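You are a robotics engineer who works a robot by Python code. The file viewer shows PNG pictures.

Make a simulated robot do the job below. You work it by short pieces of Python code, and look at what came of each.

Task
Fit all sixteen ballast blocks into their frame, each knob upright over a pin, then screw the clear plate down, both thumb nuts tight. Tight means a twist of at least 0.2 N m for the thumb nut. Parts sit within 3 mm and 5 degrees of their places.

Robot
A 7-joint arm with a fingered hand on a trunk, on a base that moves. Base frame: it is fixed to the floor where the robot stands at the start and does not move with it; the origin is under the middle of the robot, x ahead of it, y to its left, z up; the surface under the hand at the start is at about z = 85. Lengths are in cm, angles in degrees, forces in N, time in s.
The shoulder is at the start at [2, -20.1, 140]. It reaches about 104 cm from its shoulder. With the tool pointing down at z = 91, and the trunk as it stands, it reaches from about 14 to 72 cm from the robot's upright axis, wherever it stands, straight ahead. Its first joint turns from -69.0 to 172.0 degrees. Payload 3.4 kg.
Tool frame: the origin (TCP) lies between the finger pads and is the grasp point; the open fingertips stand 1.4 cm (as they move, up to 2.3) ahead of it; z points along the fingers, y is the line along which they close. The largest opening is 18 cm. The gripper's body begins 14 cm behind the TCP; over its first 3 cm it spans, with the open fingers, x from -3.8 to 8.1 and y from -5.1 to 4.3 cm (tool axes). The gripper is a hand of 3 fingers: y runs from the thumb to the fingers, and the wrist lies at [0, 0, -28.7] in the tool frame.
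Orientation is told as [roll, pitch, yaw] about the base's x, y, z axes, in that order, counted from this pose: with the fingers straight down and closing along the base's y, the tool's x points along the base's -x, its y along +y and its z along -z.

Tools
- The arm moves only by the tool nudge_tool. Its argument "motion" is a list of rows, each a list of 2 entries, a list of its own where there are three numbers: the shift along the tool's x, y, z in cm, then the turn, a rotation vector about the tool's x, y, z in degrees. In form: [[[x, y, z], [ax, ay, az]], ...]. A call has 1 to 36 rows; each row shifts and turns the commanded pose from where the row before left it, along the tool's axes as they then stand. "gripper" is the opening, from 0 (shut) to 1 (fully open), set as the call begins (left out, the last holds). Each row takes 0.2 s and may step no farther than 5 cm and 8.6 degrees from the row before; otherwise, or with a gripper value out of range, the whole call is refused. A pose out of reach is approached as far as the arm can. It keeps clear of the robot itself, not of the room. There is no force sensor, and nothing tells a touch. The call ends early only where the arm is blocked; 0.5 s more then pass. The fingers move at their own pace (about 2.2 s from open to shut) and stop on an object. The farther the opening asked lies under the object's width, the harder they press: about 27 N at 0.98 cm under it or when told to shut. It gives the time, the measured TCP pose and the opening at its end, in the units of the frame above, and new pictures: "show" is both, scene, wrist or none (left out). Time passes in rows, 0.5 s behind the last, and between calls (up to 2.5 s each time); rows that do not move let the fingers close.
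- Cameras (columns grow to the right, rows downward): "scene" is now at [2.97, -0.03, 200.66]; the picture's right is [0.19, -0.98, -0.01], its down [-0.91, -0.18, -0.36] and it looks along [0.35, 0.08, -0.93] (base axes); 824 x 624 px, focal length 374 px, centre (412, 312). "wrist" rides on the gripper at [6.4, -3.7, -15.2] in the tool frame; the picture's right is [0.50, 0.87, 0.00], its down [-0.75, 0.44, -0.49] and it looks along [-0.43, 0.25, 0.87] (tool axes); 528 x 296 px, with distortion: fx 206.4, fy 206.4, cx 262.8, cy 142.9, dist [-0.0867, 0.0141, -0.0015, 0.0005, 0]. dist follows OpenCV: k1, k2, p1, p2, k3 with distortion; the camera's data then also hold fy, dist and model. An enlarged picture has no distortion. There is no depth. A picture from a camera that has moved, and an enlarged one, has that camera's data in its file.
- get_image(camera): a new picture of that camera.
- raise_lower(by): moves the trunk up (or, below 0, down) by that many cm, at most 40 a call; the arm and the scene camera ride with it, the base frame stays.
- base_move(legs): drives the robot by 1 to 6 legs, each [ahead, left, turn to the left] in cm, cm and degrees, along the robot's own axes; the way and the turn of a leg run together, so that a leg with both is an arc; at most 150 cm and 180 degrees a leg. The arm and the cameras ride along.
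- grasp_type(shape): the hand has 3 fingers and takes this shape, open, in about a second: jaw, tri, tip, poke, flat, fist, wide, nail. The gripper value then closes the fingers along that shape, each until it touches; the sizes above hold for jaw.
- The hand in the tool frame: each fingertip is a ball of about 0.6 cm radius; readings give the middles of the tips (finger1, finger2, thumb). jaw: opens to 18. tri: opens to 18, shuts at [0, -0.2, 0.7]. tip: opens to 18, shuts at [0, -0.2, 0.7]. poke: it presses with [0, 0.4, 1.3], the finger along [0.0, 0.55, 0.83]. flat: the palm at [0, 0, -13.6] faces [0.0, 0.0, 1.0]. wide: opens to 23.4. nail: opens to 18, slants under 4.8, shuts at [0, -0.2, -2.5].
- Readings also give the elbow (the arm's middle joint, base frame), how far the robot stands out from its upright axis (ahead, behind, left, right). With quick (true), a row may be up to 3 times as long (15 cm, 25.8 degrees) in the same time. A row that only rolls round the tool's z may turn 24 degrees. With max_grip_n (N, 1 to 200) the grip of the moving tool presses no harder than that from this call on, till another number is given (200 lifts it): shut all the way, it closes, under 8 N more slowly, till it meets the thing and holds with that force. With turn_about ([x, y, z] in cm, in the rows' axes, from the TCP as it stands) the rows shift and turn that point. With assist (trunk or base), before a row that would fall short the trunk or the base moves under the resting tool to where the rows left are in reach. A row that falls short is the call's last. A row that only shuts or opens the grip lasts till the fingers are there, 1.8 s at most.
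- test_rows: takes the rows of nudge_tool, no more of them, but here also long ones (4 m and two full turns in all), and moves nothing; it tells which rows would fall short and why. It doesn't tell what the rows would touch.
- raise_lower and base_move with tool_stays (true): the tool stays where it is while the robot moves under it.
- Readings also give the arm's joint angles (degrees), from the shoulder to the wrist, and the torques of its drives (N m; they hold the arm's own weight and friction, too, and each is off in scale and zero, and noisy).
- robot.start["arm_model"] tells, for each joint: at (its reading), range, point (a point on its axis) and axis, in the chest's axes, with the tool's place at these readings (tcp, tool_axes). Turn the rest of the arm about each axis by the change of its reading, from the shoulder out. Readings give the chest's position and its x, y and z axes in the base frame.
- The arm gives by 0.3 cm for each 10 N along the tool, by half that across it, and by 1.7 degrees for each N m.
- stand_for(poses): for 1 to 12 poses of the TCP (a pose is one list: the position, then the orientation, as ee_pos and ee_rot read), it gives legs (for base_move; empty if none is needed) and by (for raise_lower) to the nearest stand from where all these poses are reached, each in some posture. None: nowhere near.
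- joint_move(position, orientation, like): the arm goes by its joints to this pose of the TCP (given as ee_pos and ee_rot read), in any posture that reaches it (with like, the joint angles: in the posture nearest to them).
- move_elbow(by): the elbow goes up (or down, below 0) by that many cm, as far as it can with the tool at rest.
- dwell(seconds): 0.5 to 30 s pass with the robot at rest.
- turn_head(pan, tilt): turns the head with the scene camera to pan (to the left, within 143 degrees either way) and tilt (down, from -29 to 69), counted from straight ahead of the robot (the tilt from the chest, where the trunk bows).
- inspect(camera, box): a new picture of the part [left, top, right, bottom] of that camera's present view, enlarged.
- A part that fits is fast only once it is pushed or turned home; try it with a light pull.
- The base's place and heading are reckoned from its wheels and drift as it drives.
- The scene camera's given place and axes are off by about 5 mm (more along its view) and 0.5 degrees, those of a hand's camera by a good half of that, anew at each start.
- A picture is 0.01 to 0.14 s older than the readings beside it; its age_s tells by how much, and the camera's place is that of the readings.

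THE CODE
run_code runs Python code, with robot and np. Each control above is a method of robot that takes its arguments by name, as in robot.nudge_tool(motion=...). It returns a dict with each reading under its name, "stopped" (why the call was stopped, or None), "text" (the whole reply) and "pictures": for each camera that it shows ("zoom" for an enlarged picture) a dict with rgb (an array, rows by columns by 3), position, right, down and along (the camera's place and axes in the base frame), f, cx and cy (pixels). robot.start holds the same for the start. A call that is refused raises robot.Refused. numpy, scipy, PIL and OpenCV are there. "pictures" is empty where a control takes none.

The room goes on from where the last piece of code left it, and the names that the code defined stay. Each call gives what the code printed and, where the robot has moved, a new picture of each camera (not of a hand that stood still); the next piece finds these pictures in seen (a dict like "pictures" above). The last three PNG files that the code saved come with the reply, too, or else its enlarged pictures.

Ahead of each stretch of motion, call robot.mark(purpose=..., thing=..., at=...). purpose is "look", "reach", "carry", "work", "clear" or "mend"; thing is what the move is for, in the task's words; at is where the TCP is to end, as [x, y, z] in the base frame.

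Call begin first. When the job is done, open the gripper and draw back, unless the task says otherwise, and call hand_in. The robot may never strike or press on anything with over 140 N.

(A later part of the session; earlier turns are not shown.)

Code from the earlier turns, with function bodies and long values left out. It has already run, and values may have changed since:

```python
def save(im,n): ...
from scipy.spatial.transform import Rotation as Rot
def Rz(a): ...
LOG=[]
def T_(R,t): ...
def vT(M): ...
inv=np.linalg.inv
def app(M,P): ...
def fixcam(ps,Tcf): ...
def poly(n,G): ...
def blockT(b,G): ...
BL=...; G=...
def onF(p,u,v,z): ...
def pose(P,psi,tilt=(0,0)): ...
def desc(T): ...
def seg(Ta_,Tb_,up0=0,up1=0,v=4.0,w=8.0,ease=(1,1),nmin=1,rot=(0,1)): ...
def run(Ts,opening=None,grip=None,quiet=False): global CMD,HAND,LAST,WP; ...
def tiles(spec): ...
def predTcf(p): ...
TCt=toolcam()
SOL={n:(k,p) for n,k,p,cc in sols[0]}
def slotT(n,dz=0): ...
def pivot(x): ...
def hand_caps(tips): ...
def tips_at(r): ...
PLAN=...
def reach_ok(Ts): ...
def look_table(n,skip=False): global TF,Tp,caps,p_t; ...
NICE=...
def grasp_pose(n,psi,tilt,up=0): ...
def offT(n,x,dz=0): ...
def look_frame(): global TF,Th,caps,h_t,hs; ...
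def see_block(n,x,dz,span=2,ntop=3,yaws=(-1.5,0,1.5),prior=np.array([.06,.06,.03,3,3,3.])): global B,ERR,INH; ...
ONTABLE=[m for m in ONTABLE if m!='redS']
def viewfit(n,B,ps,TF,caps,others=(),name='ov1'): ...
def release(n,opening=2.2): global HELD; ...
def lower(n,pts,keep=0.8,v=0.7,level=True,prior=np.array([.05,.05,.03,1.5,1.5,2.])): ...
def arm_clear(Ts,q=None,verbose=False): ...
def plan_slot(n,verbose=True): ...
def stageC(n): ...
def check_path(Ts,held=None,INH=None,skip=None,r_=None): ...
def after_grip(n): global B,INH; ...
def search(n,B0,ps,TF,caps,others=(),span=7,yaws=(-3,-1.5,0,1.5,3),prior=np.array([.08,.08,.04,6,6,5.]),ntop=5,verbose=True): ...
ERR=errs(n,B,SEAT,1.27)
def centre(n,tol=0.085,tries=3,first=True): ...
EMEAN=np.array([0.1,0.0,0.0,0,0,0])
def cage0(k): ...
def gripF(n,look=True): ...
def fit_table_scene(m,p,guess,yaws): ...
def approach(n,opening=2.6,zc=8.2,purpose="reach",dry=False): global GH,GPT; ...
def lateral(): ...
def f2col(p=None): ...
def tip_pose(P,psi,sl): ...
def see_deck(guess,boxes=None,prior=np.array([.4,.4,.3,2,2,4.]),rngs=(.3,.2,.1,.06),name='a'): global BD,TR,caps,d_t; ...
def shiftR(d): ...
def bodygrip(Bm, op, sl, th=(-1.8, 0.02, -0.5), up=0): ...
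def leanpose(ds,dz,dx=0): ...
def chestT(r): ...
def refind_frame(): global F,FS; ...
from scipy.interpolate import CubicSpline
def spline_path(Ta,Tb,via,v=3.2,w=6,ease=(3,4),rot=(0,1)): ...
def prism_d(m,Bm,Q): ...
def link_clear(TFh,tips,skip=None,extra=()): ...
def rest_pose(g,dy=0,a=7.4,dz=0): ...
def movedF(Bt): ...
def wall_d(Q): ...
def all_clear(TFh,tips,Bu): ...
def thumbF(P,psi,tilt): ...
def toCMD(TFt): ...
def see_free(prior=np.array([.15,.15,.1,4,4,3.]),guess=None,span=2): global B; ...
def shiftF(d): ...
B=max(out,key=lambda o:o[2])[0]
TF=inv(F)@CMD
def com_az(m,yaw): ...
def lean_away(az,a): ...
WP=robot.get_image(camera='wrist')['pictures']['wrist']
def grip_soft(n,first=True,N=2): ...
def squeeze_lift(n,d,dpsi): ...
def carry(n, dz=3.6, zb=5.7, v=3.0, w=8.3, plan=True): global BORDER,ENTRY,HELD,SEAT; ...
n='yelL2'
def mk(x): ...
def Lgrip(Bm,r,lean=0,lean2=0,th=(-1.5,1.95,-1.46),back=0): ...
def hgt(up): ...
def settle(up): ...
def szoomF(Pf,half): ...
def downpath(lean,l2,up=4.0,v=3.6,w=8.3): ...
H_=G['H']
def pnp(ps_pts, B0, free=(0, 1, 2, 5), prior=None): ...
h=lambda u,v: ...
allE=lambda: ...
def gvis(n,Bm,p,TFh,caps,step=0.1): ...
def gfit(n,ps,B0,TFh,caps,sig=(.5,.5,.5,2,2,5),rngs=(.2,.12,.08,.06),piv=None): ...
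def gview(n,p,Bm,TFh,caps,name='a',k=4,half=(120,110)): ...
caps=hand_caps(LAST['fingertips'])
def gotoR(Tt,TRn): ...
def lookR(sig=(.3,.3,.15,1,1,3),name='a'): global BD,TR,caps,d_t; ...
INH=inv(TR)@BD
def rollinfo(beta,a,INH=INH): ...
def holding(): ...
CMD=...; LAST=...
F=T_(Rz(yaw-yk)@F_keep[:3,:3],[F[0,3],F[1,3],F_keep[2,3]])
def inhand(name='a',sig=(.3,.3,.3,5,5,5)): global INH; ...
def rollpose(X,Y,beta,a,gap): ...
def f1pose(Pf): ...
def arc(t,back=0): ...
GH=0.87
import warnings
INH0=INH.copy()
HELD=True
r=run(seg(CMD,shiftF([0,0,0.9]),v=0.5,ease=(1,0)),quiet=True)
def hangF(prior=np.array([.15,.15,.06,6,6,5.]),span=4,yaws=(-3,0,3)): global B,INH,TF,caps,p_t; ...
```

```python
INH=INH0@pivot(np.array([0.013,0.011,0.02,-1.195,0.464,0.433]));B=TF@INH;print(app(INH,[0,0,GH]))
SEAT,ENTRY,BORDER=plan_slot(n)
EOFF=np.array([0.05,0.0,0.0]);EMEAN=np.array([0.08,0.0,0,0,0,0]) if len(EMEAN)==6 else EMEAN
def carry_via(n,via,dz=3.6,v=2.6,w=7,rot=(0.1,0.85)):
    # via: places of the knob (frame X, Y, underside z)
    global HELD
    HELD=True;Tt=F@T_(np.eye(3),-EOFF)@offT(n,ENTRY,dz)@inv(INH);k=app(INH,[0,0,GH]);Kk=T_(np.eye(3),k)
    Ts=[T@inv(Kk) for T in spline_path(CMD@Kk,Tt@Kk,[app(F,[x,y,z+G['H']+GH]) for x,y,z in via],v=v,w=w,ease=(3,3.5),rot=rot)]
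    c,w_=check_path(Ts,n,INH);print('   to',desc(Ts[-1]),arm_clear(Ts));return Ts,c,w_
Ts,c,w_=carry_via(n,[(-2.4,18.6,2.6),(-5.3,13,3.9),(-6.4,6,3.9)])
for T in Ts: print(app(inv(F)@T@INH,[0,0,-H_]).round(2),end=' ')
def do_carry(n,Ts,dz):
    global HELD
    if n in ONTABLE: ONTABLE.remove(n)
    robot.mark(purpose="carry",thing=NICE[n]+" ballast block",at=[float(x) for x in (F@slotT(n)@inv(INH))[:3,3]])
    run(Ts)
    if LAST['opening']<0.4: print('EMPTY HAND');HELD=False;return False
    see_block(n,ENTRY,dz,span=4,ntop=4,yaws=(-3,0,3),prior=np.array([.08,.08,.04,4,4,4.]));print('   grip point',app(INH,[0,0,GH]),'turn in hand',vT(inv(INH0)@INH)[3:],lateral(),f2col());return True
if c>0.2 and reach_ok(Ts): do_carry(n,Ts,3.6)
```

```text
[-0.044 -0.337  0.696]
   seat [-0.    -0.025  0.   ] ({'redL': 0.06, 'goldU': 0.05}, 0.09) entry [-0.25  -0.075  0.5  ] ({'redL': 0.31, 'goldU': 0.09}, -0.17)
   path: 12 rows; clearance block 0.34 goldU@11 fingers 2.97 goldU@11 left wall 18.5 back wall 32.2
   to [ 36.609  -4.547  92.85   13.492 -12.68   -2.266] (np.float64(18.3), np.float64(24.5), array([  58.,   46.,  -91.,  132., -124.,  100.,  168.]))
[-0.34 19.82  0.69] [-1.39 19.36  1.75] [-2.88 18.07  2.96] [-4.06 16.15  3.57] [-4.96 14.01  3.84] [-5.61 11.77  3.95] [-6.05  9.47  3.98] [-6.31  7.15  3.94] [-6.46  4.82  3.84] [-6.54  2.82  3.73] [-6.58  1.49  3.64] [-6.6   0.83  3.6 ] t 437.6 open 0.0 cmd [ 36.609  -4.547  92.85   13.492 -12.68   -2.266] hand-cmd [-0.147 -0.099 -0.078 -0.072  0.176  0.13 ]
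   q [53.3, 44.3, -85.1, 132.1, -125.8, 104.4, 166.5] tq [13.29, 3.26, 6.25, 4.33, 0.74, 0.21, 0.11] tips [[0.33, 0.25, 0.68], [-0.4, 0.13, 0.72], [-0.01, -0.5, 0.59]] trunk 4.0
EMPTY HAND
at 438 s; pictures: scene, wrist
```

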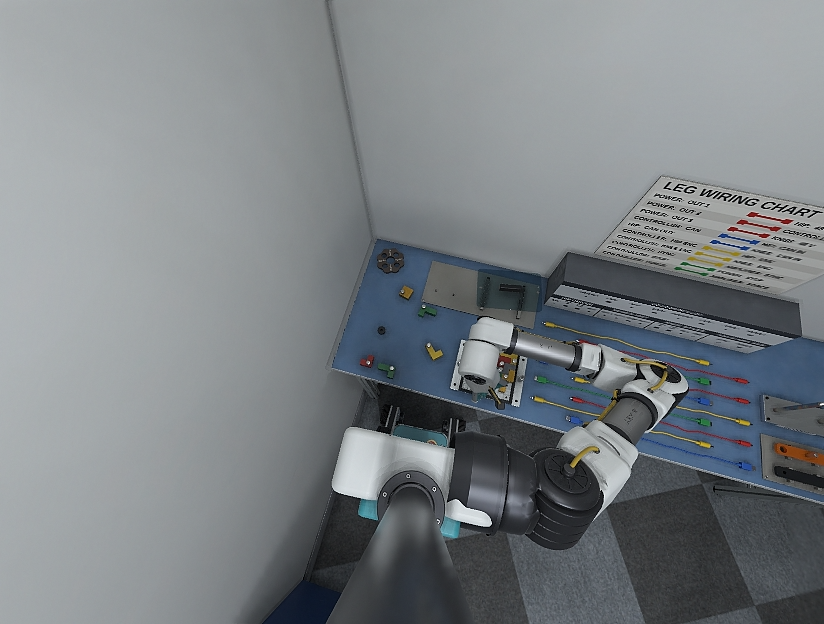

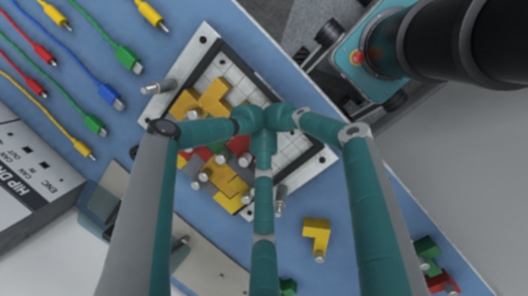

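```python
zs=szoomF([1,18,0],9); save(zs['rgb'],'b')
print([(r['time_s'],r['opening']) for r in LOG[:40]])
```

```text
[(2.2, 17.97), (6.3, 17.97), (9.1, 2.86), (10.3, 2.33), (11.1, 2.33), (12.3, 0.66), (15.6, 0.71), (16.7, 0.78), (17.5, 0.78), (18.2, 0.79), (18.9, 0.79), (20.1, 2.42), (24.3, 2.42), (25.3, 2.42), (26.8, 0.84), (31.7, 0.0), (35.9, 2.39), (36.7, 2.39), (38.2, 0.92), (39.4, 0.85), (44.5, 0.0), (49.4, 2.37), (50.2, 2.37), (51.5, 0.89), (52.4, 0.84), (53.1, 0.85), (53.7, 0.95), (56.2, 0.99), (59.2, 0.96), (63.1, 0.95), (64.2, 0.9), (65.4, 0.96), (66.7, 2.29), (70.0, 2.23), (71.8, 7.01), (74.6, 7.02), (77.1, 2.42), (78.0, 2.48), (78.9, 1.11), (79.7, 1.09)]
at 438 s; pictures: b.png
```

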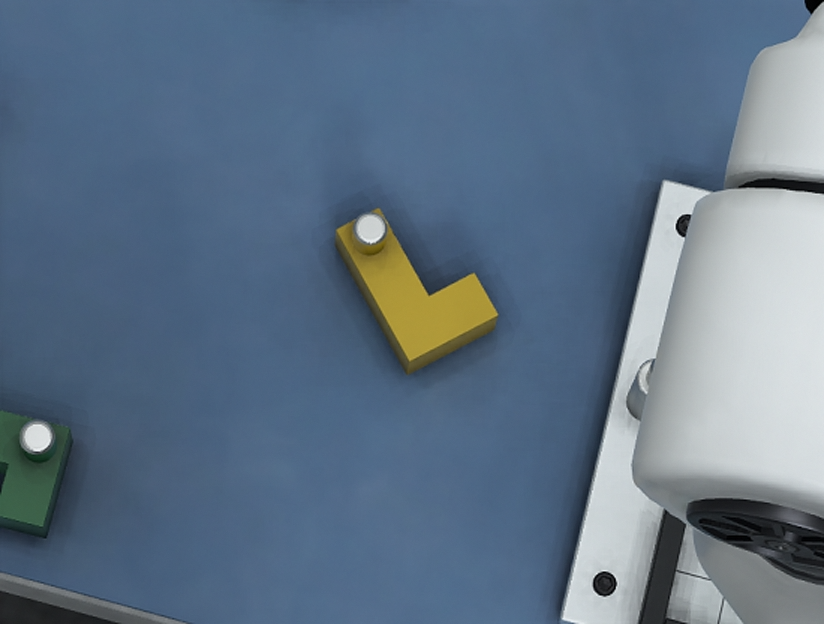

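```python
g=onF(zs,370,230,2.55) if 'onF' in globals() else None;print(g)
BL[n],sc,Bq=fit_table_scene(n,zs,g[:2],(126,130,134));print(BL[n],sc);HELD=False;B=Bq
if n not in ONTABLE: ONTABLE.append(n)
look_frame()
az=com_az(n,BL[n][2])[0];psi=az-150+2;print(az,psi)
PLAN[n]=(psi,lean_away(az,11))
GPT=np.array([0.0,-0.1,0.71]);GH=0.86
T=grasp_pose(n,*PLAN[n],0);INHg=inv(T)@blockT(BL[n],G);Tp_=offT(n,SEAT,0)@inv(INHg);print(desc(Tp_),link_clear(Tp_,tips_at(1.25),skip=n),link_clear(Tp_,tips_at(1.76),skip=n))
approach(n,zc=7.3,purpose='mend')
```

```text
[ 2.741 20.007  2.55 ]
[  2.82   20.034 132.891] (205, np.int64(201))
   frame fit: grid 90 edges 255 med 0.19
   seen minus read [ 0.131  0.049  0.035 -0.01   0.014 -0.009] seen minus cmd [-0.013 -0.048 -0.043 -0.098  0.207  0.164] scene [ 0.011  0.008  0.028  0.098 -0.137  0.045]
234.0240255941296 86.0240255941296
[ -6.399   0.94    3.525 133.133 -10.79   -2.124] [(0.77, 0.48), (1.7, 2.59), (0.14, 1.59)] [(0.8, 0.33), (2.16, 3.08), (0.09, 1.81)]
   path: 13 rows; clearance block 9.00  fingers 1.73 post@5 left wall 20.1 back wall 26.5
   arm (np.float64(19.8), np.float64(19.9), array([  63.,   18.,  -90.,   94., -111.,   93.,   85.]))
t 440.8 open 2.68 cmd [46.043 14.372 89.65  86.217 -8.925  6.401] hand-cmd [ 0.102 -0.023  0.103  0.02  -0.13   0.283]
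   q [63.0, 16.7, -89.8, 93.1, -111.2, 94.1, 85.4] tq [19.08, -0.99, 8.53, 3.76, 0.8, 0.0, 0.11] tips [[1.57, 1.05, 0.66], [-1.71, 1.03, 0.68], [-0.07, -2.0, 0.75]] trunk 4.0
n 233 med 0.16 inl 0.91
   seen minus read [ 0.007  0.018 -0.108  0.161 -0.029 -0.016] seen minus cmd [ 0.109 -0.002 -0.006  0.17  -0.195  0.296]
   block vs map [ 0.001  0.002 -0.    -0.003 -0.     0.007] (194, np.int64(178))
at 441 s; pictures: scene, wrist, ov2.png
```

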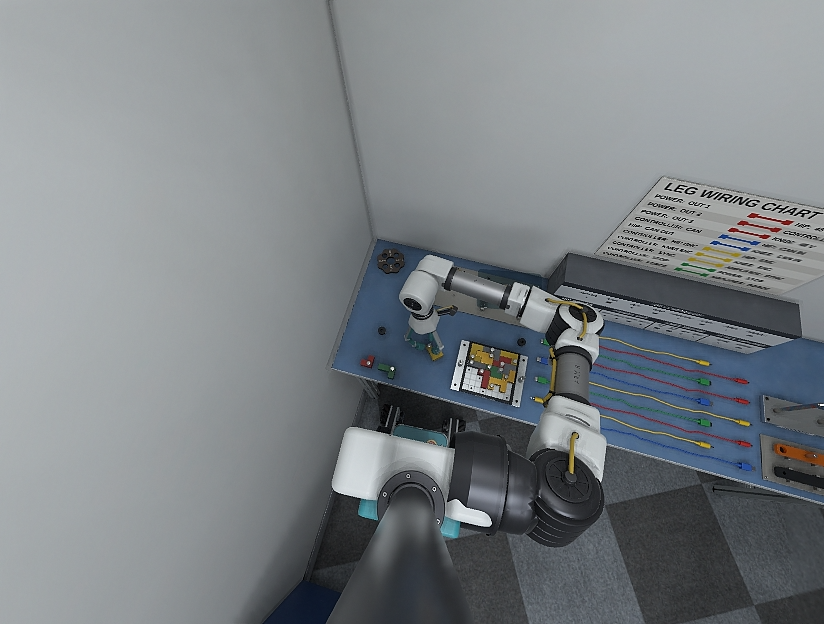

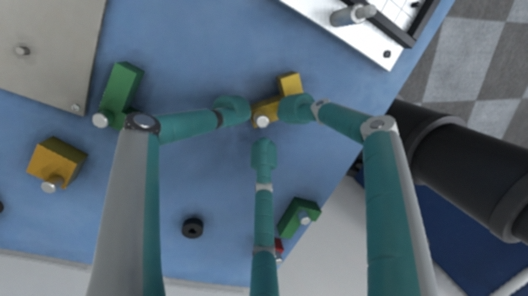

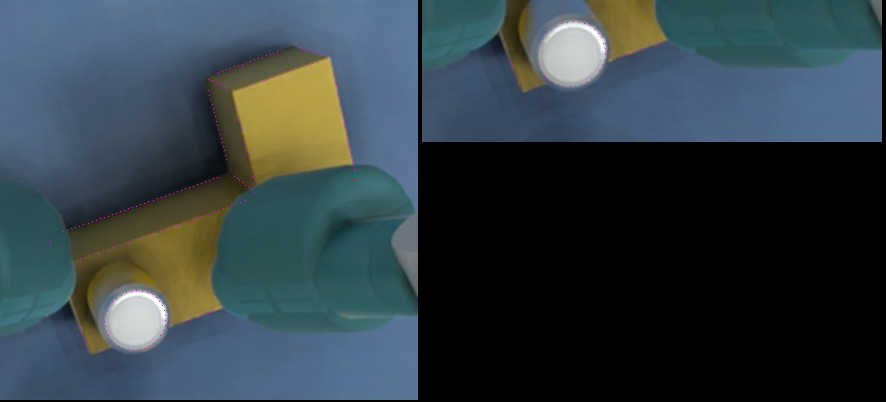

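```python
GPT=np.array([0.0,-0.1,0.71]);GH=0.87
def state():
    k=app(INH,[0,0,GH]);t=np.array(LAST['fingertips'])
    print('   cage0',cage0(k),'finger radii',np.linalg.norm(t[:,:2],axis=1).round(2),'sideways',lateral(),f2col(),'tips over top',app(inv(INH),t)[:,2].round(2));return k
def grip_spring(n,op=0.55):
    run([CMD],opening=op,grip=200,quiet=True);print('t',LAST['time_s'],'asked',op,'open',LAST['opening'],LAST['fingertips'])
    look_table(n,skip=True);after_grip(n);return state()
centre(n,tol=0.08)
robot.mark(purpose="reach",thing=NICE[n]+" ballast block",at=[float(x) for x in CMD[:3,3]])
k=grip_spring(n)
```

```text
knob in tool [-0.159 -0.161  1.801]
n 230 med 0.2 inl 0.91
   seen minus read [ 0.018  0.1   -0.044  0.008  0.003 -0.016] seen minus cmd [ 0.059 -0.005  0.095  0.267 -0.207  0.234]
   block vs map [-0.002 -0.001  0.    -0.003 -0.    -0.098] (203, np.int64(174))
   knob in tool [-0.036 -0.15   0.799]
t 443.2 asked 0.55 open 1.16 [[0.67, 0.39, 0.6], [-0.79, 0.55, 0.7], [0.03, -1.04, 0.59]]
n 46 med 0.12 inl 1.0
   seen minus read [ 0.007  0.049 -0.027  0.021 -0.003  0.005] seen minus cmd [ 0.064 -0.03   0.064  0.294 -0.157  0.23 ]
   wide fit 155 142
   moved by grip [ 0.012  0.003 -0.    -0.053  0.268  0.896] grip point in tool [-0.064 -0.126  0.765] cage 138.86
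   cage0 [107. 132. 121.] finger radii [0.78 0.96 1.04] sideways [-0.    0.08 -0.03] 266.0 tips over top [1.2  0.89 0.96]
at 443 s; pictures: scene, wrist, ov2.png, ov1.png
```

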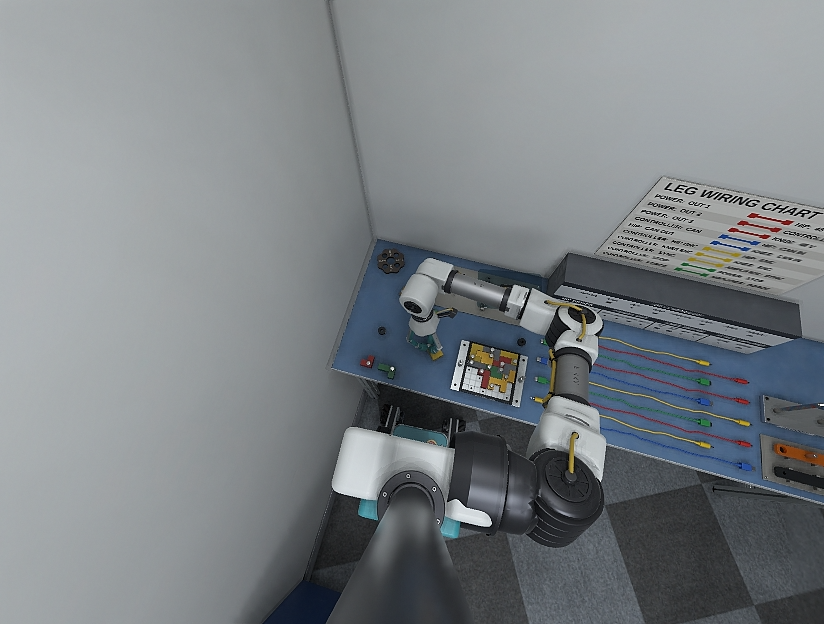

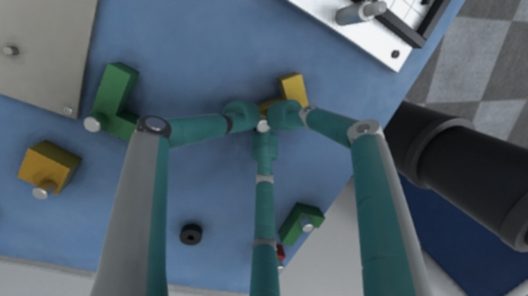

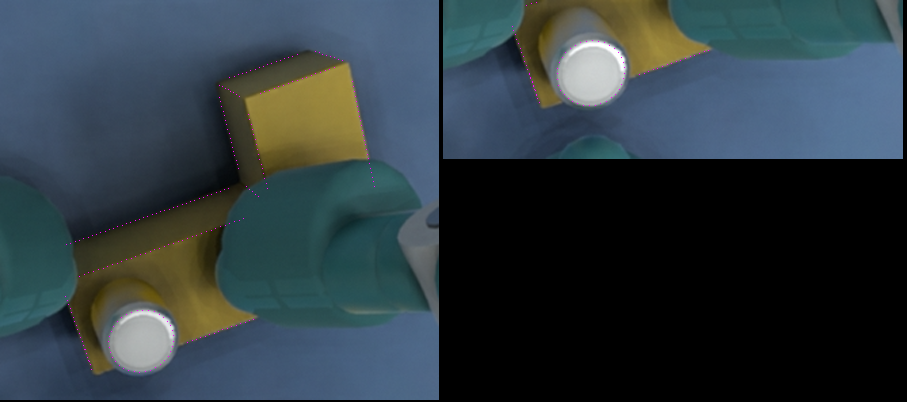

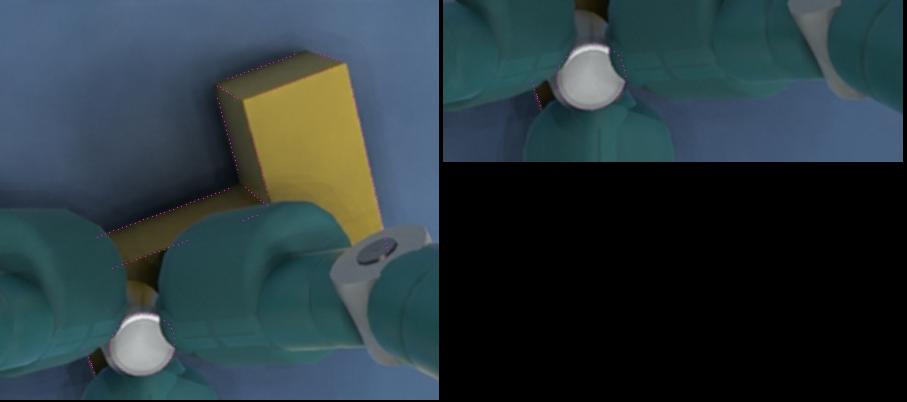

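```python
INH0=INH.copy();HELD=True
def levelpath(n,via,Bend,v=2.0,w=6.5,ease=(3,3),rot=(0,1)):
    # the block stays level; via: knob places (frame X, Y, underside z); Bend: its last pose in the frame
    Bc=inv(F)@CMD@INH;Kk=T_(np.eye(3),[0,0,GH]);yw=lambda Bm:np.degrees(np.arctan2(Bm[1,0],Bm[0,0]))
    dy=(yw(Bend)-yw(Bc)+180)%360-180 if TURN is None else TURN
    Pa=pose(app(Bc,[0,0,GH]),0);Pb=pose(app(Bend,[0,0,GH]),dy)
    a=desc(Pa);P=np.array([a[:3]]+[[x,y,z+G['H']+GH] for x,y,z in via]+[Pb[:3,3]],float);s=np.r_[0,np.cumsum(np.linalg.norm(np.diff(P,axis=0),axis=1)**0.75)]
    X=CubicSpline(s,P,bc_type='natural')(np.linspace(0,s[-1],600));L=np.r_[0,np.cumsum(np.linalg.norm(np.diff(X,axis=0),axis=1))];u=np.clip((L/L[-1]-rot[0])/(rot[1]-rot[0]),0,1)
    S_=np.r_[0,np.cumsum(np.maximum(np.diff(L)/v,abs(np.diff(u)*dy)/w)+1e-9)];n_=int(np.ceil(S_[-1]))
    while True:
        i=np.arange(n_);wt=np.minimum(1,np.minimum((i+1)/ease[0],(n_-i)/ease[1]))
        if S_[-1]/wt.sum()*wt.max()<=1: break
        n_+=1
    ss=np.cumsum(wt)/wt.sum()*S_[-1];Y=np.c_[X,u];Y=np.stack([np.interp(ss,S_,Y[:,k]) for k in range(4)],1)
    dR=Rot.from_matrix((Rz(dy)@Bc[:3,:3]).T@Bend[:3,:3]).as_rotvec();o=[]
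    for j,y in enumerate(Y):
        R=Rz(dy*y[3])@Bc[:3,:3]@Rot.from_rotvec(dR*min(1,(j+1)/(0.7*n_))).as_matrix();o.append(F@T_(R,y[:3])@inv(Kk)@inv(INH))
    return o
TURN=None
Be=T_(Rz(180.5),[-1.0,19.0,-0.81+0.7+G['H']])
Ts=levelpath(n,[(2.2,19.9,-0.25)],Be,v=1.0,w=6,rot=(0.1,1));c,w_=check_path(Ts,n,INH)
for T in Ts: print(app(inv(F)@T@INH,[0,0,-H_]).round(2),end=' ')
robot.mark(purpose="carry",thing=NICE[n]+" ballast block",at=[float(x) for x in (F@slotT(n)@inv(INH))[:3,3]])
r=run(Ts,quiet=True);print(r['time_s'],r['opening'],r['fingertips'],lateral())
if r['opening']>0.7: hangF(prior=np.array([.06,.06,.04,4,4,5.]));state()
```

```text
path: 11 rows; clearance block 4.41 post@10 fingers 6.22 post@10 left wall 19.9 back wall 26.7
[ 2.6  20.02 -0.63] [ 2.36 19.94 -0.37] [ 2.   19.84 -0.13] [ 1.58 19.72 -0.01] [ 1.15 19.6   0.03] [ 0.72 19.48  0.04] [ 0.29 19.36  0.02] [-0.14 19.24 -0.01] [-0.57 19.12 -0.06] [-0.86 19.04 -0.09] [-1.   19.   -0.11] 445.8 1.17 [[0.67, 0.39, 0.6], [-0.79, 0.55, 0.7], [0.03, -1.04, 0.59]] [-0.    0.08 -0.03]
     fit [-0.005 -0.028 -0.009 -1.484  0.933 -0.45 ] 149 126 111
t None grip point [-0.082 -0.149  0.769] tilt [-0.932 -1.635] turn in hand [-1.484  0.933 -0.45 ] over bench 0.42 0.59 263.8
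   cage0 [104. 135. 120.] finger radii [0.78 0.96 1.04] sideways [-0.    0.08 -0.03] 264.0 tips over top [1.23 0.91 0.94]
at 446 s; pictures: scene, wrist, ov1.png
```

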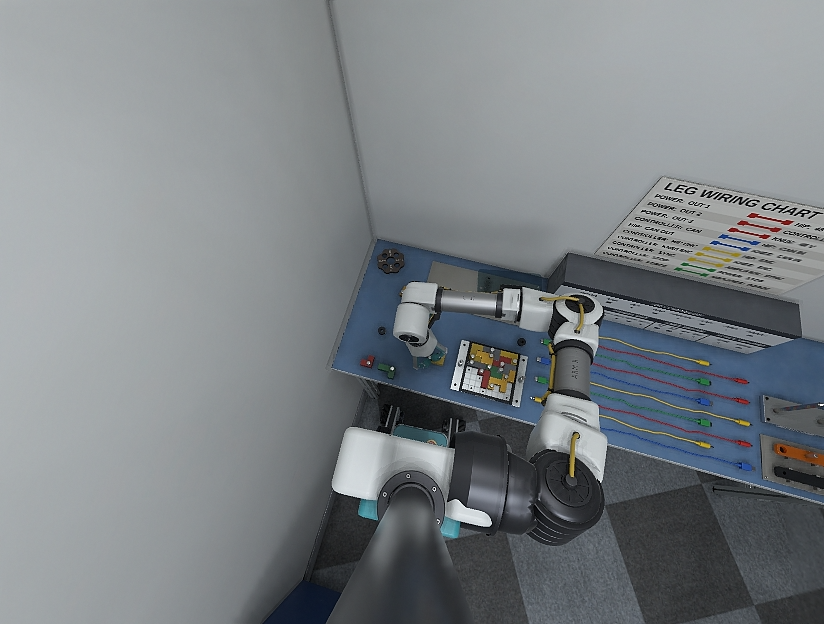

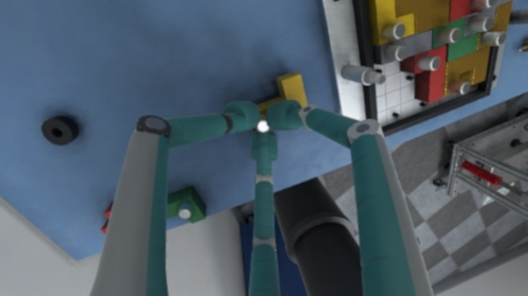

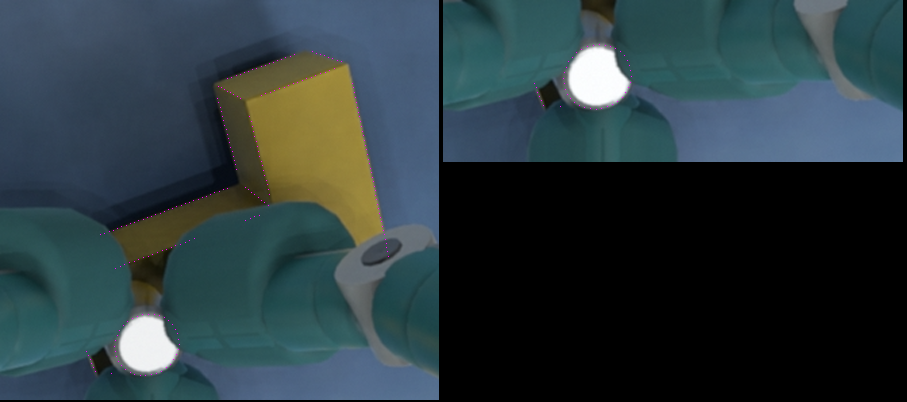

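```python
EOFF=np.array([0.0,-0.02,0.0])
Ts=levelpath(n,[(-2.9,17.6,2.5),(-5.3,12.8,3.9),(-6.4,6,3.9)],T_(np.eye(3),-EOFF)@offT(n,ENTRY,3.6),v=2.1,ease=(4,4));c,w_=check_path(Ts,n,INH);print(arm_clear(Ts))
if c>0.2 and reach_ok(Ts): do_carry(n,Ts,3.6)
```

```text
path: 14 rows; clearance block 0.14 goldU@12 fingers 3.05 goldU@13 left wall 20.4 back wall 29.6
(np.float64(19.5), np.float64(22.8), array([  71.,   44., -105.,  131., -119.,   91.,   52.]))
at 446 s; pictures: none, as the robot has not moved
```

```python
Ts=levelpath(n,[(-2.9,17.6,2.5),(-5.3,12.8,4.0),(-6.4,6,4.15),(-6.55,2.2,4.0)],T_(np.eye(3),-EOFF)@offT(n,ENTRY,3.7),v=2.1,ease=(4,4));c,w_=check_path(Ts,n,INH)
if c>0.25 and reach_ok(Ts): do_carry(n,Ts,3.7)
```

```text
path: 14 rows; clearance block 0.31 goldU@13 fingers 3.13 goldU@13 left wall 20.4 back wall 29.6
t 449.0 open 1.21 cmd [ 36.74   -4.985  93.131 133.732 -12.259  -1.075] hand-cmd [ 0.107 -0.167 -0.091  0.041 -0.16   0.212]
   q [71.2, 43.1, -103.8, 131.1, -117.9, 92.4, 52.5] tq [15.95, 2.13, 7.1, 3.94, 0.94, 0.23, 0.03] tips [[0.67, 0.39, 0.6], [-0.84, 0.34, 0.64], [0.03, -1.04, 0.59]] trunk 4.0
   frame fit: grid 73 edges 142 med 0.13
   seen minus read [-0.227  0.038  0.13   0.034 -0.223  0.185] seen minus cmd [-0.123 -0.128  0.039  0.063 -0.427  0.39 ] scene [ 0.006  0.01   0.027  0.102 -0.036  0.031]
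     fit [-0.011 -0.028  0.017  0.113  0.211 -0.666] 211 178 159
   foot err [-0.127 -0.112  0.055] rot [-0.54   0.19  -0.648] bottom z 3.74 3.8 gaps {'redL': 0.44, 'goldU': -0.05} wall -0.3
   grip point [-0.092 -0.174  0.746] turn in hand [-1.375  1.135 -1.119] [-0.   -0.13 -0.03] 262.5
at 449 s; pictures: scene, wrist, ov1.png
```

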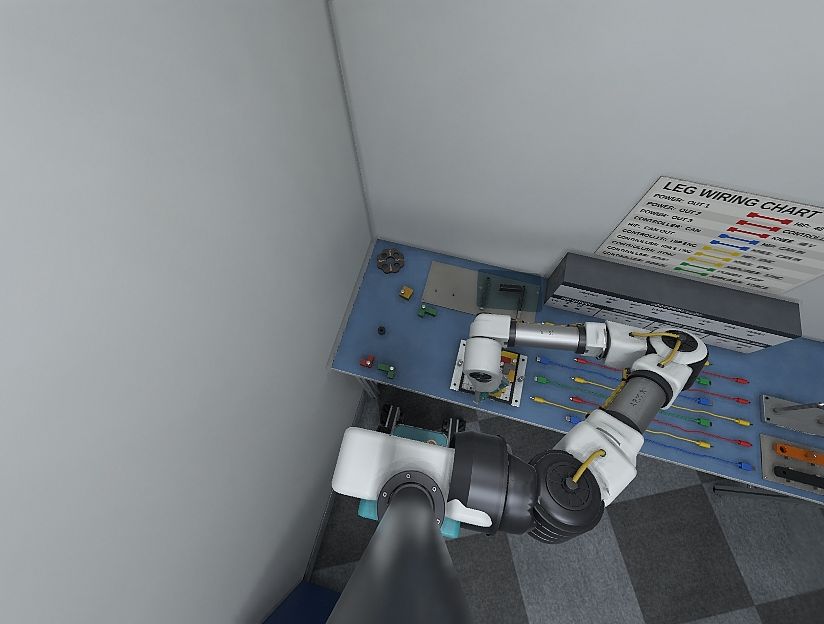

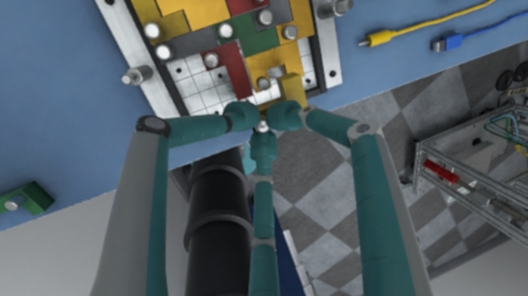

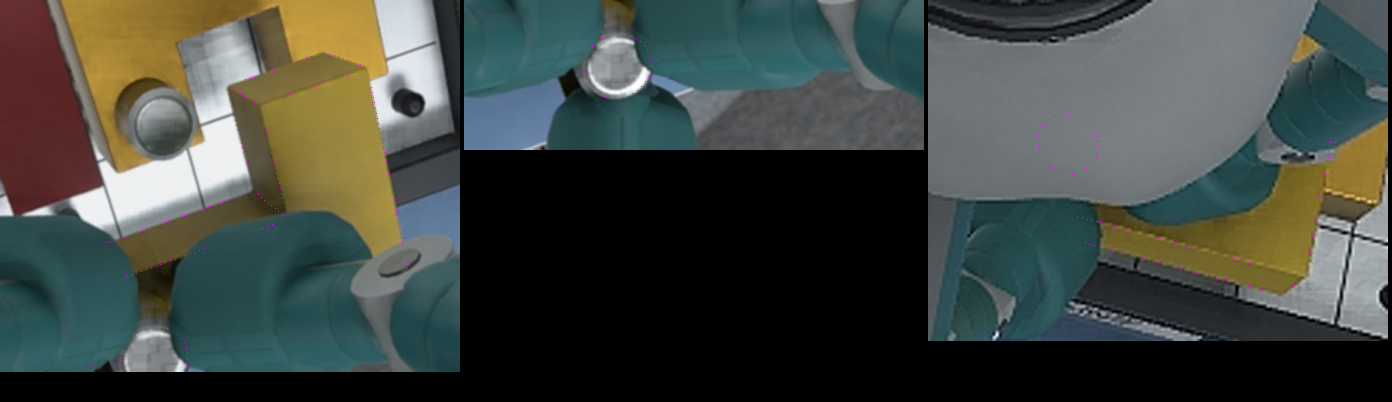

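```python
print(EMEAN);EMEAN=np.array([-0.05,-0.05,0.03,0.06,-0.35,0.35])
lower(n,[(ENTRY,2.2)],keep=0.8);print('   grip point',app(INH,[0,0,GH]),vT(inv(INH0)@INH)[3:],lateral(),f2col())
```

```text
[0.08 0.   0.   0.   0.   0.  ]
t 450.0 open 1.25 q [69.8, 43.3, -104.7, 129.9, -120.3, 90.6, 51.4] tq [14.77, 1.36, 7.06, 4.47, 0.82, 0.18, 0.07]
   frame fit: grid 64 edges 146 med 0.13
   seen minus read [-0.119 -0.049 -0.02   0.005 -0.354  0.092] seen minus cmd [-0.018 -0.151 -0.003 -0.094 -0.285  0.259] scene [-0.001  0.008  0.03   0.106 -0.029  0.03 ]
     fit [-0.004 -0.001  0.011 -0.017 -0.131 -0.009] 209 171 151
   foot err [ 0.097 -0.029 -0.029] rot [ 0.146 -0.025 -0.148] bottom z 2.16 2.17 gaps {'redL': 0.21, 'goldU': 0.05} wall -0.07
   grip point [-0.088 -0.176  0.736] [-1.394  1.004 -1.127] [-0.   -0.13 -0.03] 262.8
at 450 s; pictures: scene, wrist, ov1.png
```

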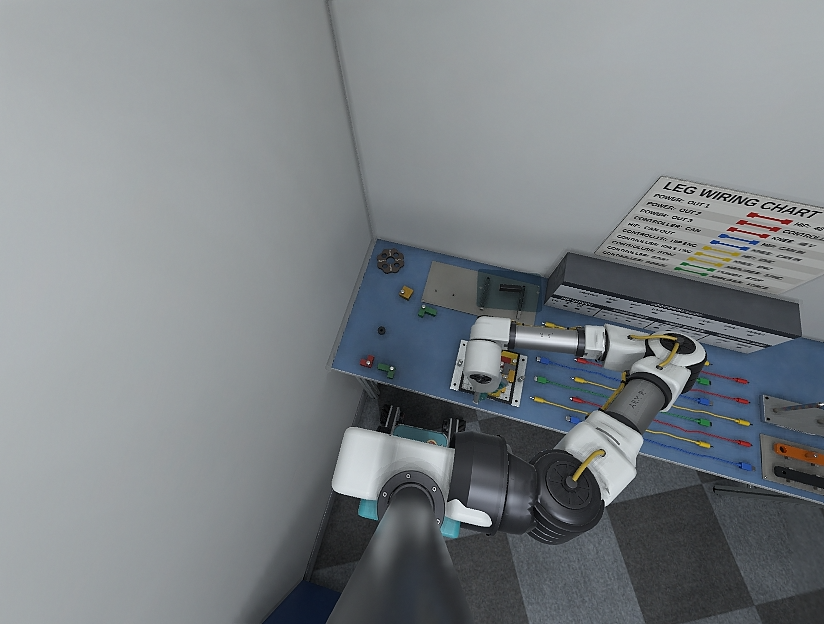

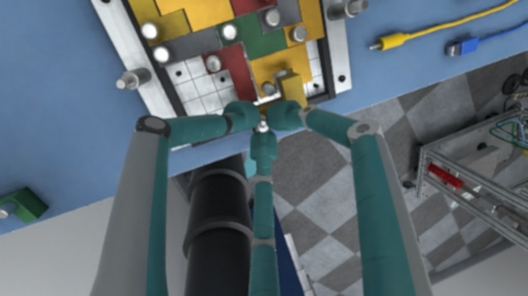

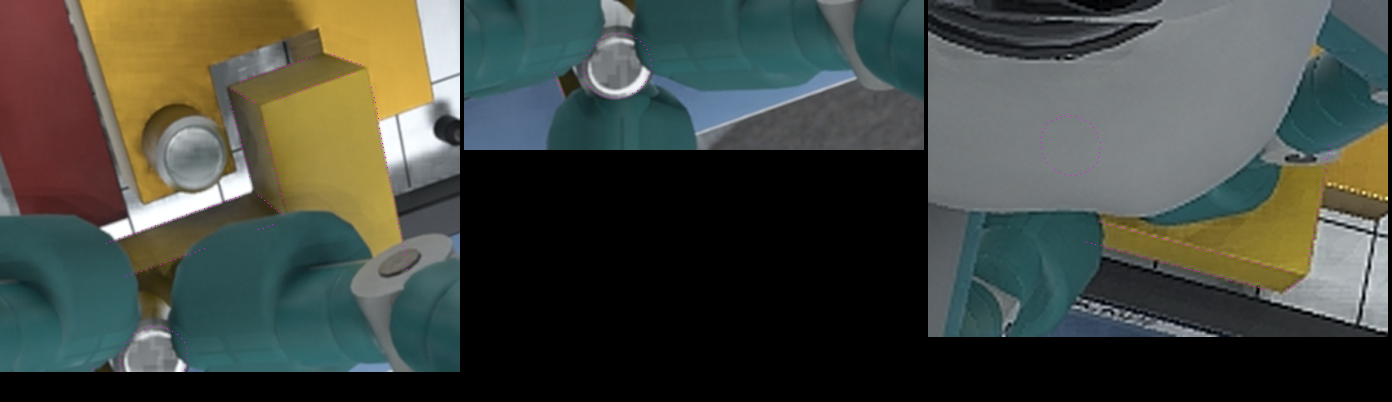

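```python
EMEAN=np.array([-0.02,-0.13,0.0,0.0,-0.3,0.3])
print(stageC(n));print('   grip point',app(INH,[0,0,GH]),vT(inv(INH0)@INH)[3:],lateral(),f2col())
```

```text
t 451.0 open 1.24 q [69.0, 43.0, -105.0, 128.9, -121.3, 89.9, 51.1] tq [14.72, 1.77, 6.98, 3.77, 0.81, 0.2, 0.02]
   frame fit: grid 50 edges 137 med 0.13
   seen minus read [-0.118 -0.004 -0.084  0.029 -0.35   0.147] seen minus cmd [-0.101 -0.13   0.019  0.253 -0.275  0.206] scene [-0.001  0.008  0.031  0.093 -0.029  0.027]
     fit [-0.01  -0.003 -0.015  0.533 -0.26   0.764] 175 150 133
   foot err [-0.086 -0.005  0.006] rot [-0.384  0.253  1.109] bottom z 1.25 1.29 gaps {'redL': 0.14, 'goldU': 0.03} wall -0.01
True
   grip point [-0.086 -0.188  0.75 ] [-0.857  0.748 -0.365] [-0.   -0.13  0.03] 263.0
at 451 s; pictures: scene, wrist, ov1.png
```

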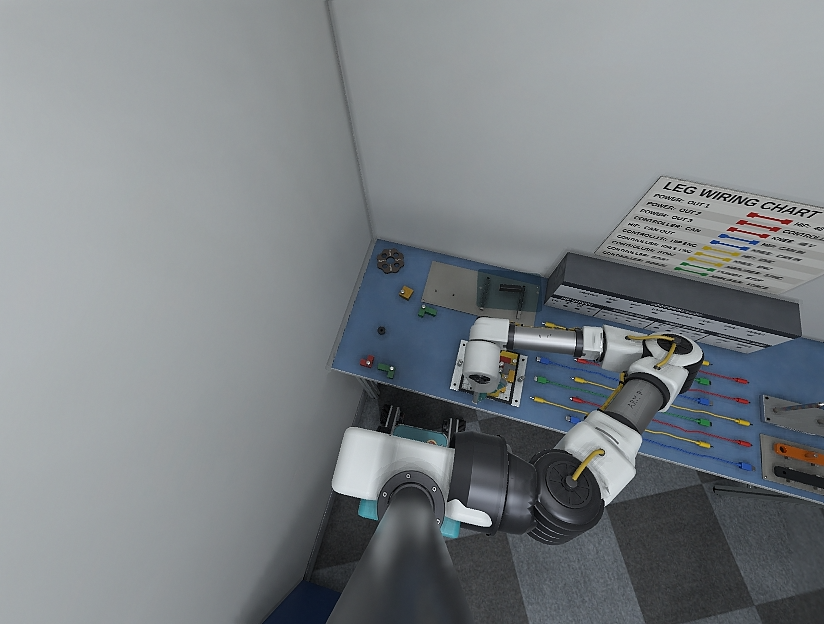

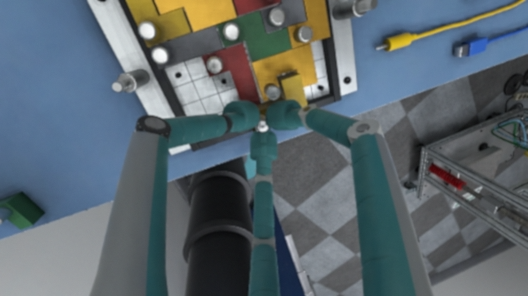

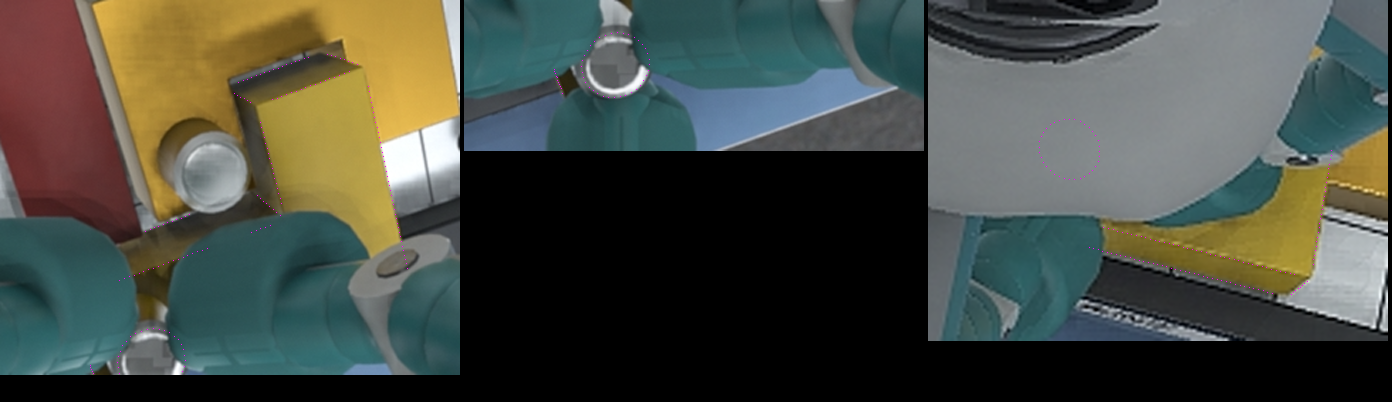

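```python
SEAT=np.array([0.04,-0.025,0.3])
lower(n,[(SEAT,1.2),(SEAT,0.75)],v=0.45,level=False,keep=1.0,prior=np.array([.05,.05,.03,.7,.7,1.5]))
if abs(ERR[0][2])<0.1 and np.abs(ERR[0][:2]).max()<0.11 and np.abs(ERR[1][:2]).max()<2:
    SEAT=np.array([0.0,-0.025,0.3]);lower(n,[(SEAT,-0.04)],v=0.45,level=False,keep=1.0,prior=np.array([.05,.05,.03,.7,.7,1.5]))
    if ERR[4].mean()<0.12 and np.abs(ERR[0][:2]).max()<0.13: release(n,2.1)
```

```text
t 452.2 open 1.25 q [68.4, 43.0, -105.0, 128.0, -121.5, 89.3, 51.4] tq [14.93, 2.42, 6.34, 4.3, 0.7, 0.15, 0.05]
   frame fit: grid 45 edges 137 med 0.13
   seen minus read [-0.01   0.042 -0.008  0.084 -0.341  0.134] seen minus cmd [-0.074 -0.096 -0.022  0.088 -0.122  0.402] scene [ 0.005  0.007  0.025  0.109 -0.04   0.027]
     fit [ 0.005  0.018 -0.019  0.165 -0.932 -0.307] 155 139 112
   foot err [-0.034  0.018 -0.06 ] rot [-0.379  1.352 -0.489] bottom z 0.65 0.74 gaps {'redL': 0.06, 'goldU': 0.04} wall 0.08
t 453.3 open 1.24 q [67.8, 43.0, -105.4, 127.4, -122.4, 88.6, 50.8] tq [14.93, 2.75, 6.85, 4.49, 0.79, 0.19, 0.08]
   frame fit: grid 38 edges 128 med 0.14
   seen minus read [-0.115 -0.031 -0.09   0.107 -0.276  0.005] seen minus cmd [-0.074 -0.096 -0.012  0.096  0.018  0.461] scene [ 0.005  0.008  0.025  0.098 -0.02   0.03 ]
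     fit [-0.002 -0.026 -0.003  0.492  0.111  0.517] 107 91 76
   foot err [0.003 0.011 0.006] rot [-0.724  1.301  0.526] bottom z -0.06 0.04 gaps {'redL': 0.05, 'goldU': 0.03} wall 0.08
released: open 1.94 [[1.4, 0.81, 0.64], [-1.44, 0.71, 0.7], [-0.04, -1.58, 0.74]]
   frame fit: grid 35 edges 147 med 0.15
   seen minus read [-0.115 -0.03  -0.086  0.11  -0.258  0.002] seen minus cmd [-0.06  -0.124  0.01   0.107 -0.029  0.441] scene [ 0.003  0.     0.028  0.097 -0.007  0.027]
    greenZ [-0.018 -0.04   0.588] 162 111
    yelL1 [0.068 0.022 0.421] 103 98
    redS [ 0.085 -0.118  1.738] 66 38
    greyS [ 0.005 -0.143 -0.317] 125 73
    goldV [ 0.102 -0.058 -0.075] 210 169
    yelP [-0.052 -0.005  0.247] 62 54
    greyL [-0.01   0.045  0.542] 0 0
    yelU [-0.013  0.071  0.244] 62 48
    greyI [ 0.041 -0.041 -1.089] 125 89
    redL [0.019 0.121 0.198] 230 199
    goldU [ 0.093 -0.038  0.627] 271 249
    yelL2 [0.078 0.027 0.433] 180 162
at 455 s; pictures: scene, wrist, ov1.png
```

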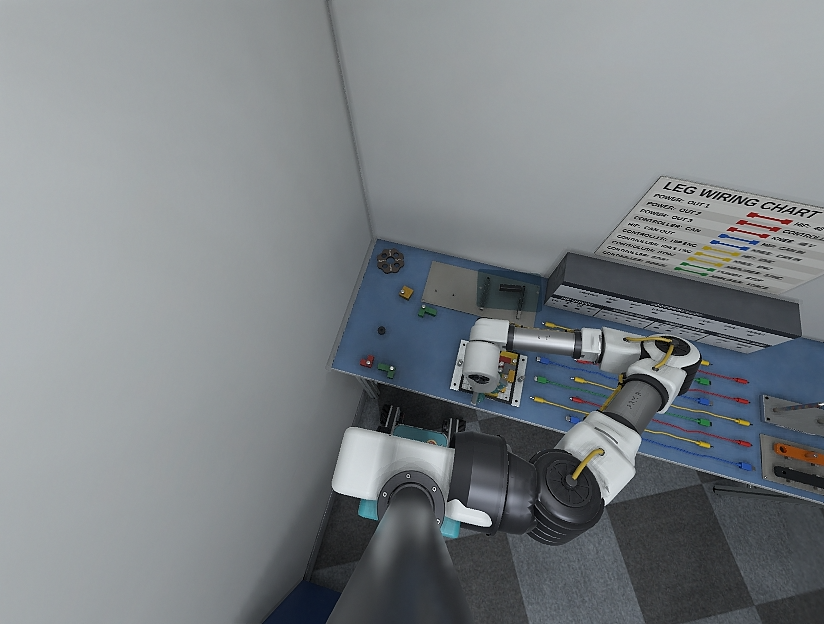

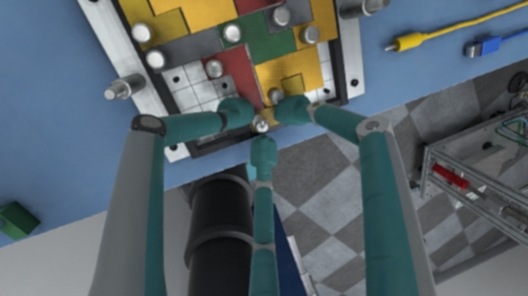

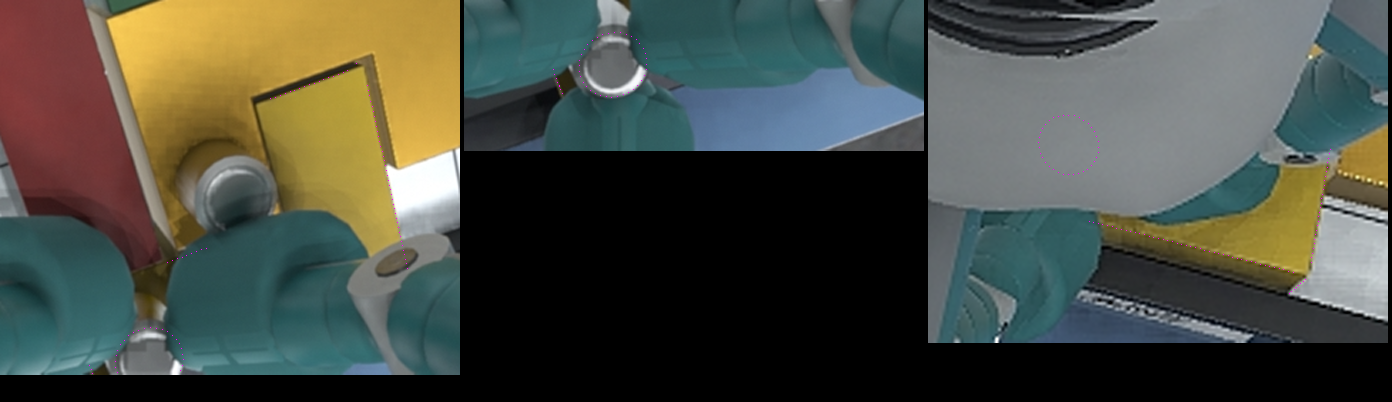

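```python
def plan_block(n,lean,offs=(-8,-4,0,4),fingers=(0,1,2),gh=None):
    global GPT,GH
    GPT=np.array([0.0,-0.1,0.71]);GH=gh or 0.75+0.011*lean;ys=90*SOL[n][0];azs,m=com_az(n,ys);dy=(ys-BL[n][2]+180)%360-180;print(n,'com az at slot',round(azs,1),round(m,2),'turn',round(dy,1),'slot',slotT(n)[:2,3],'GH',GH)
    for k in fingers:
        for o in offs:
            pp=(azs+o-(150,30,270)[k])%360;pk=pp-dy;tl=lean_away(azs-dy,lean)
            T=grasp_pose(n,pk,tl,0);INHg=inv(T)@blockT(BL[n],G);Tp_=slotT(n)@inv(INHg);a1=arm_clear([F@T]);a2=arm_clear([F@Tp_],a1[2]) if 0 else None
            print(('f1','f2','th')[k],o,'pick',round(pk,1),tl,'place',round(pp,1),'held',link_clear(Tp_,[t+[0,-0.1,0] for t in tips_at(1.25)],skip=n),'open',link_clear(Tp_,tips_at(1.72),skip=n),'walls',a1[:2])
n='greenL1';plan_block(n,7,offs=(6,10,14,18),fingers=(0,))
SEAT,ENTRY,BORDER=plan_slot(n);print(BORDER)
```

```text
greenL1 com az at slot 161.7 1.42 turn -83.0 slot [-2.7  2.7] GH 0.827
f1 6 pick 100.7 (np.float64(-6.33), np.float64(2.99)) place 17.7 held [(0.86, 1.63), (0.17, 0.03), (0.13, 0.73)] open [(1.05, 1.53), (0.24, 0.21), (0.1, 0.91)] walls (np.float64(16.1), np.float64(10.0))
f1 10 pick 104.7 (np.float64(-6.33), np.float64(2.99)) place 21.7 held [(0.8, 1.52), (0.19, 0.13), (0.12, 0.65)] open [(0.96, 1.37), (0.29, 0.32), (0.09, 0.81)] walls (np.float64(16.1), np.float64(10.0))
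f1 14 pick 108.7 (np.float64(-6.33), np.float64(2.99)) place 25.7 held [(0.73, 1.4), (0.22, 0.22), (0.11, 0.57)] open [(0.87, 1.23), (0.34, 0.43), (0.08, 0.72)] walls (np.float64(16.1), np.float64(10.0))
f1 18 pick 112.7 (np.float64(-6.33), np.float64(2.99)) place 29.7 held [(0.67, 1.3), (0.26, 0.31), (0.1, 0.48)] open [(0.78, 1.09), (0.39, 0.54), (0.07, 0.62)] walls (np.float64(16.1), np.float64(10.0))
   seat [-0.     0.075  0.   ] ({'redL': 0.05, 'yelL2': 0.14}, 0.09) entry [-0.125  0.25   0.   ] ({'redL': 0.23, 'yelL2': 0.31}, -0.04)
True
at 455 s; pictures: none, as the robot has not moved
```

```python
PLAN[n]=(110.7,lean_away(161.7+83,7));B=blockT(BL[n],G)
approach(n,zc=7.4)
GPT=np.array([0.0,-0.08,0.71]);GH=0.83
```

```text
path: 12 rows; clearance block 9.00  fingers 0.15 yelL2@0 left wall 16.8 back wall 13.7
   arm (np.float64(16.1), np.float64(10.0), array([  69.,   10.,  -91.,   71., -108.,   86.,   47.]))
t 457.7 open 2.65 cmd [ 58.053  19.098  89.639 110.893  -6.343   2.94 ] hand-cmd [-0.02  -0.13   0.026 -0.131 -0.002  0.227]
   q [69.3, 9.4, -91.1, 71.8, -107.9, 86.6, 47.5] tq [22.08, -1.25, 8.27, 2.65, 0.66, -0.01, 0.11] tips [[1.69, 0.95, 0.68], [-1.69, 0.95, 0.75], [0.0, -1.92, 0.69]] trunk 4.0
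n 206 med 0.41 inl 0.81
   seen minus read [-0.075  0.003  0.025  0.162  0.005 -0.004] seen minus cmd [-0.097 -0.124  0.05   0.02  -0.04   0.234]
   block vs map [-0.011  0.015 -0.    -0.005 -0.001  0.293] (168, np.int64(131))
at 458 s; pictures: scene, wrist, ov2.png
```

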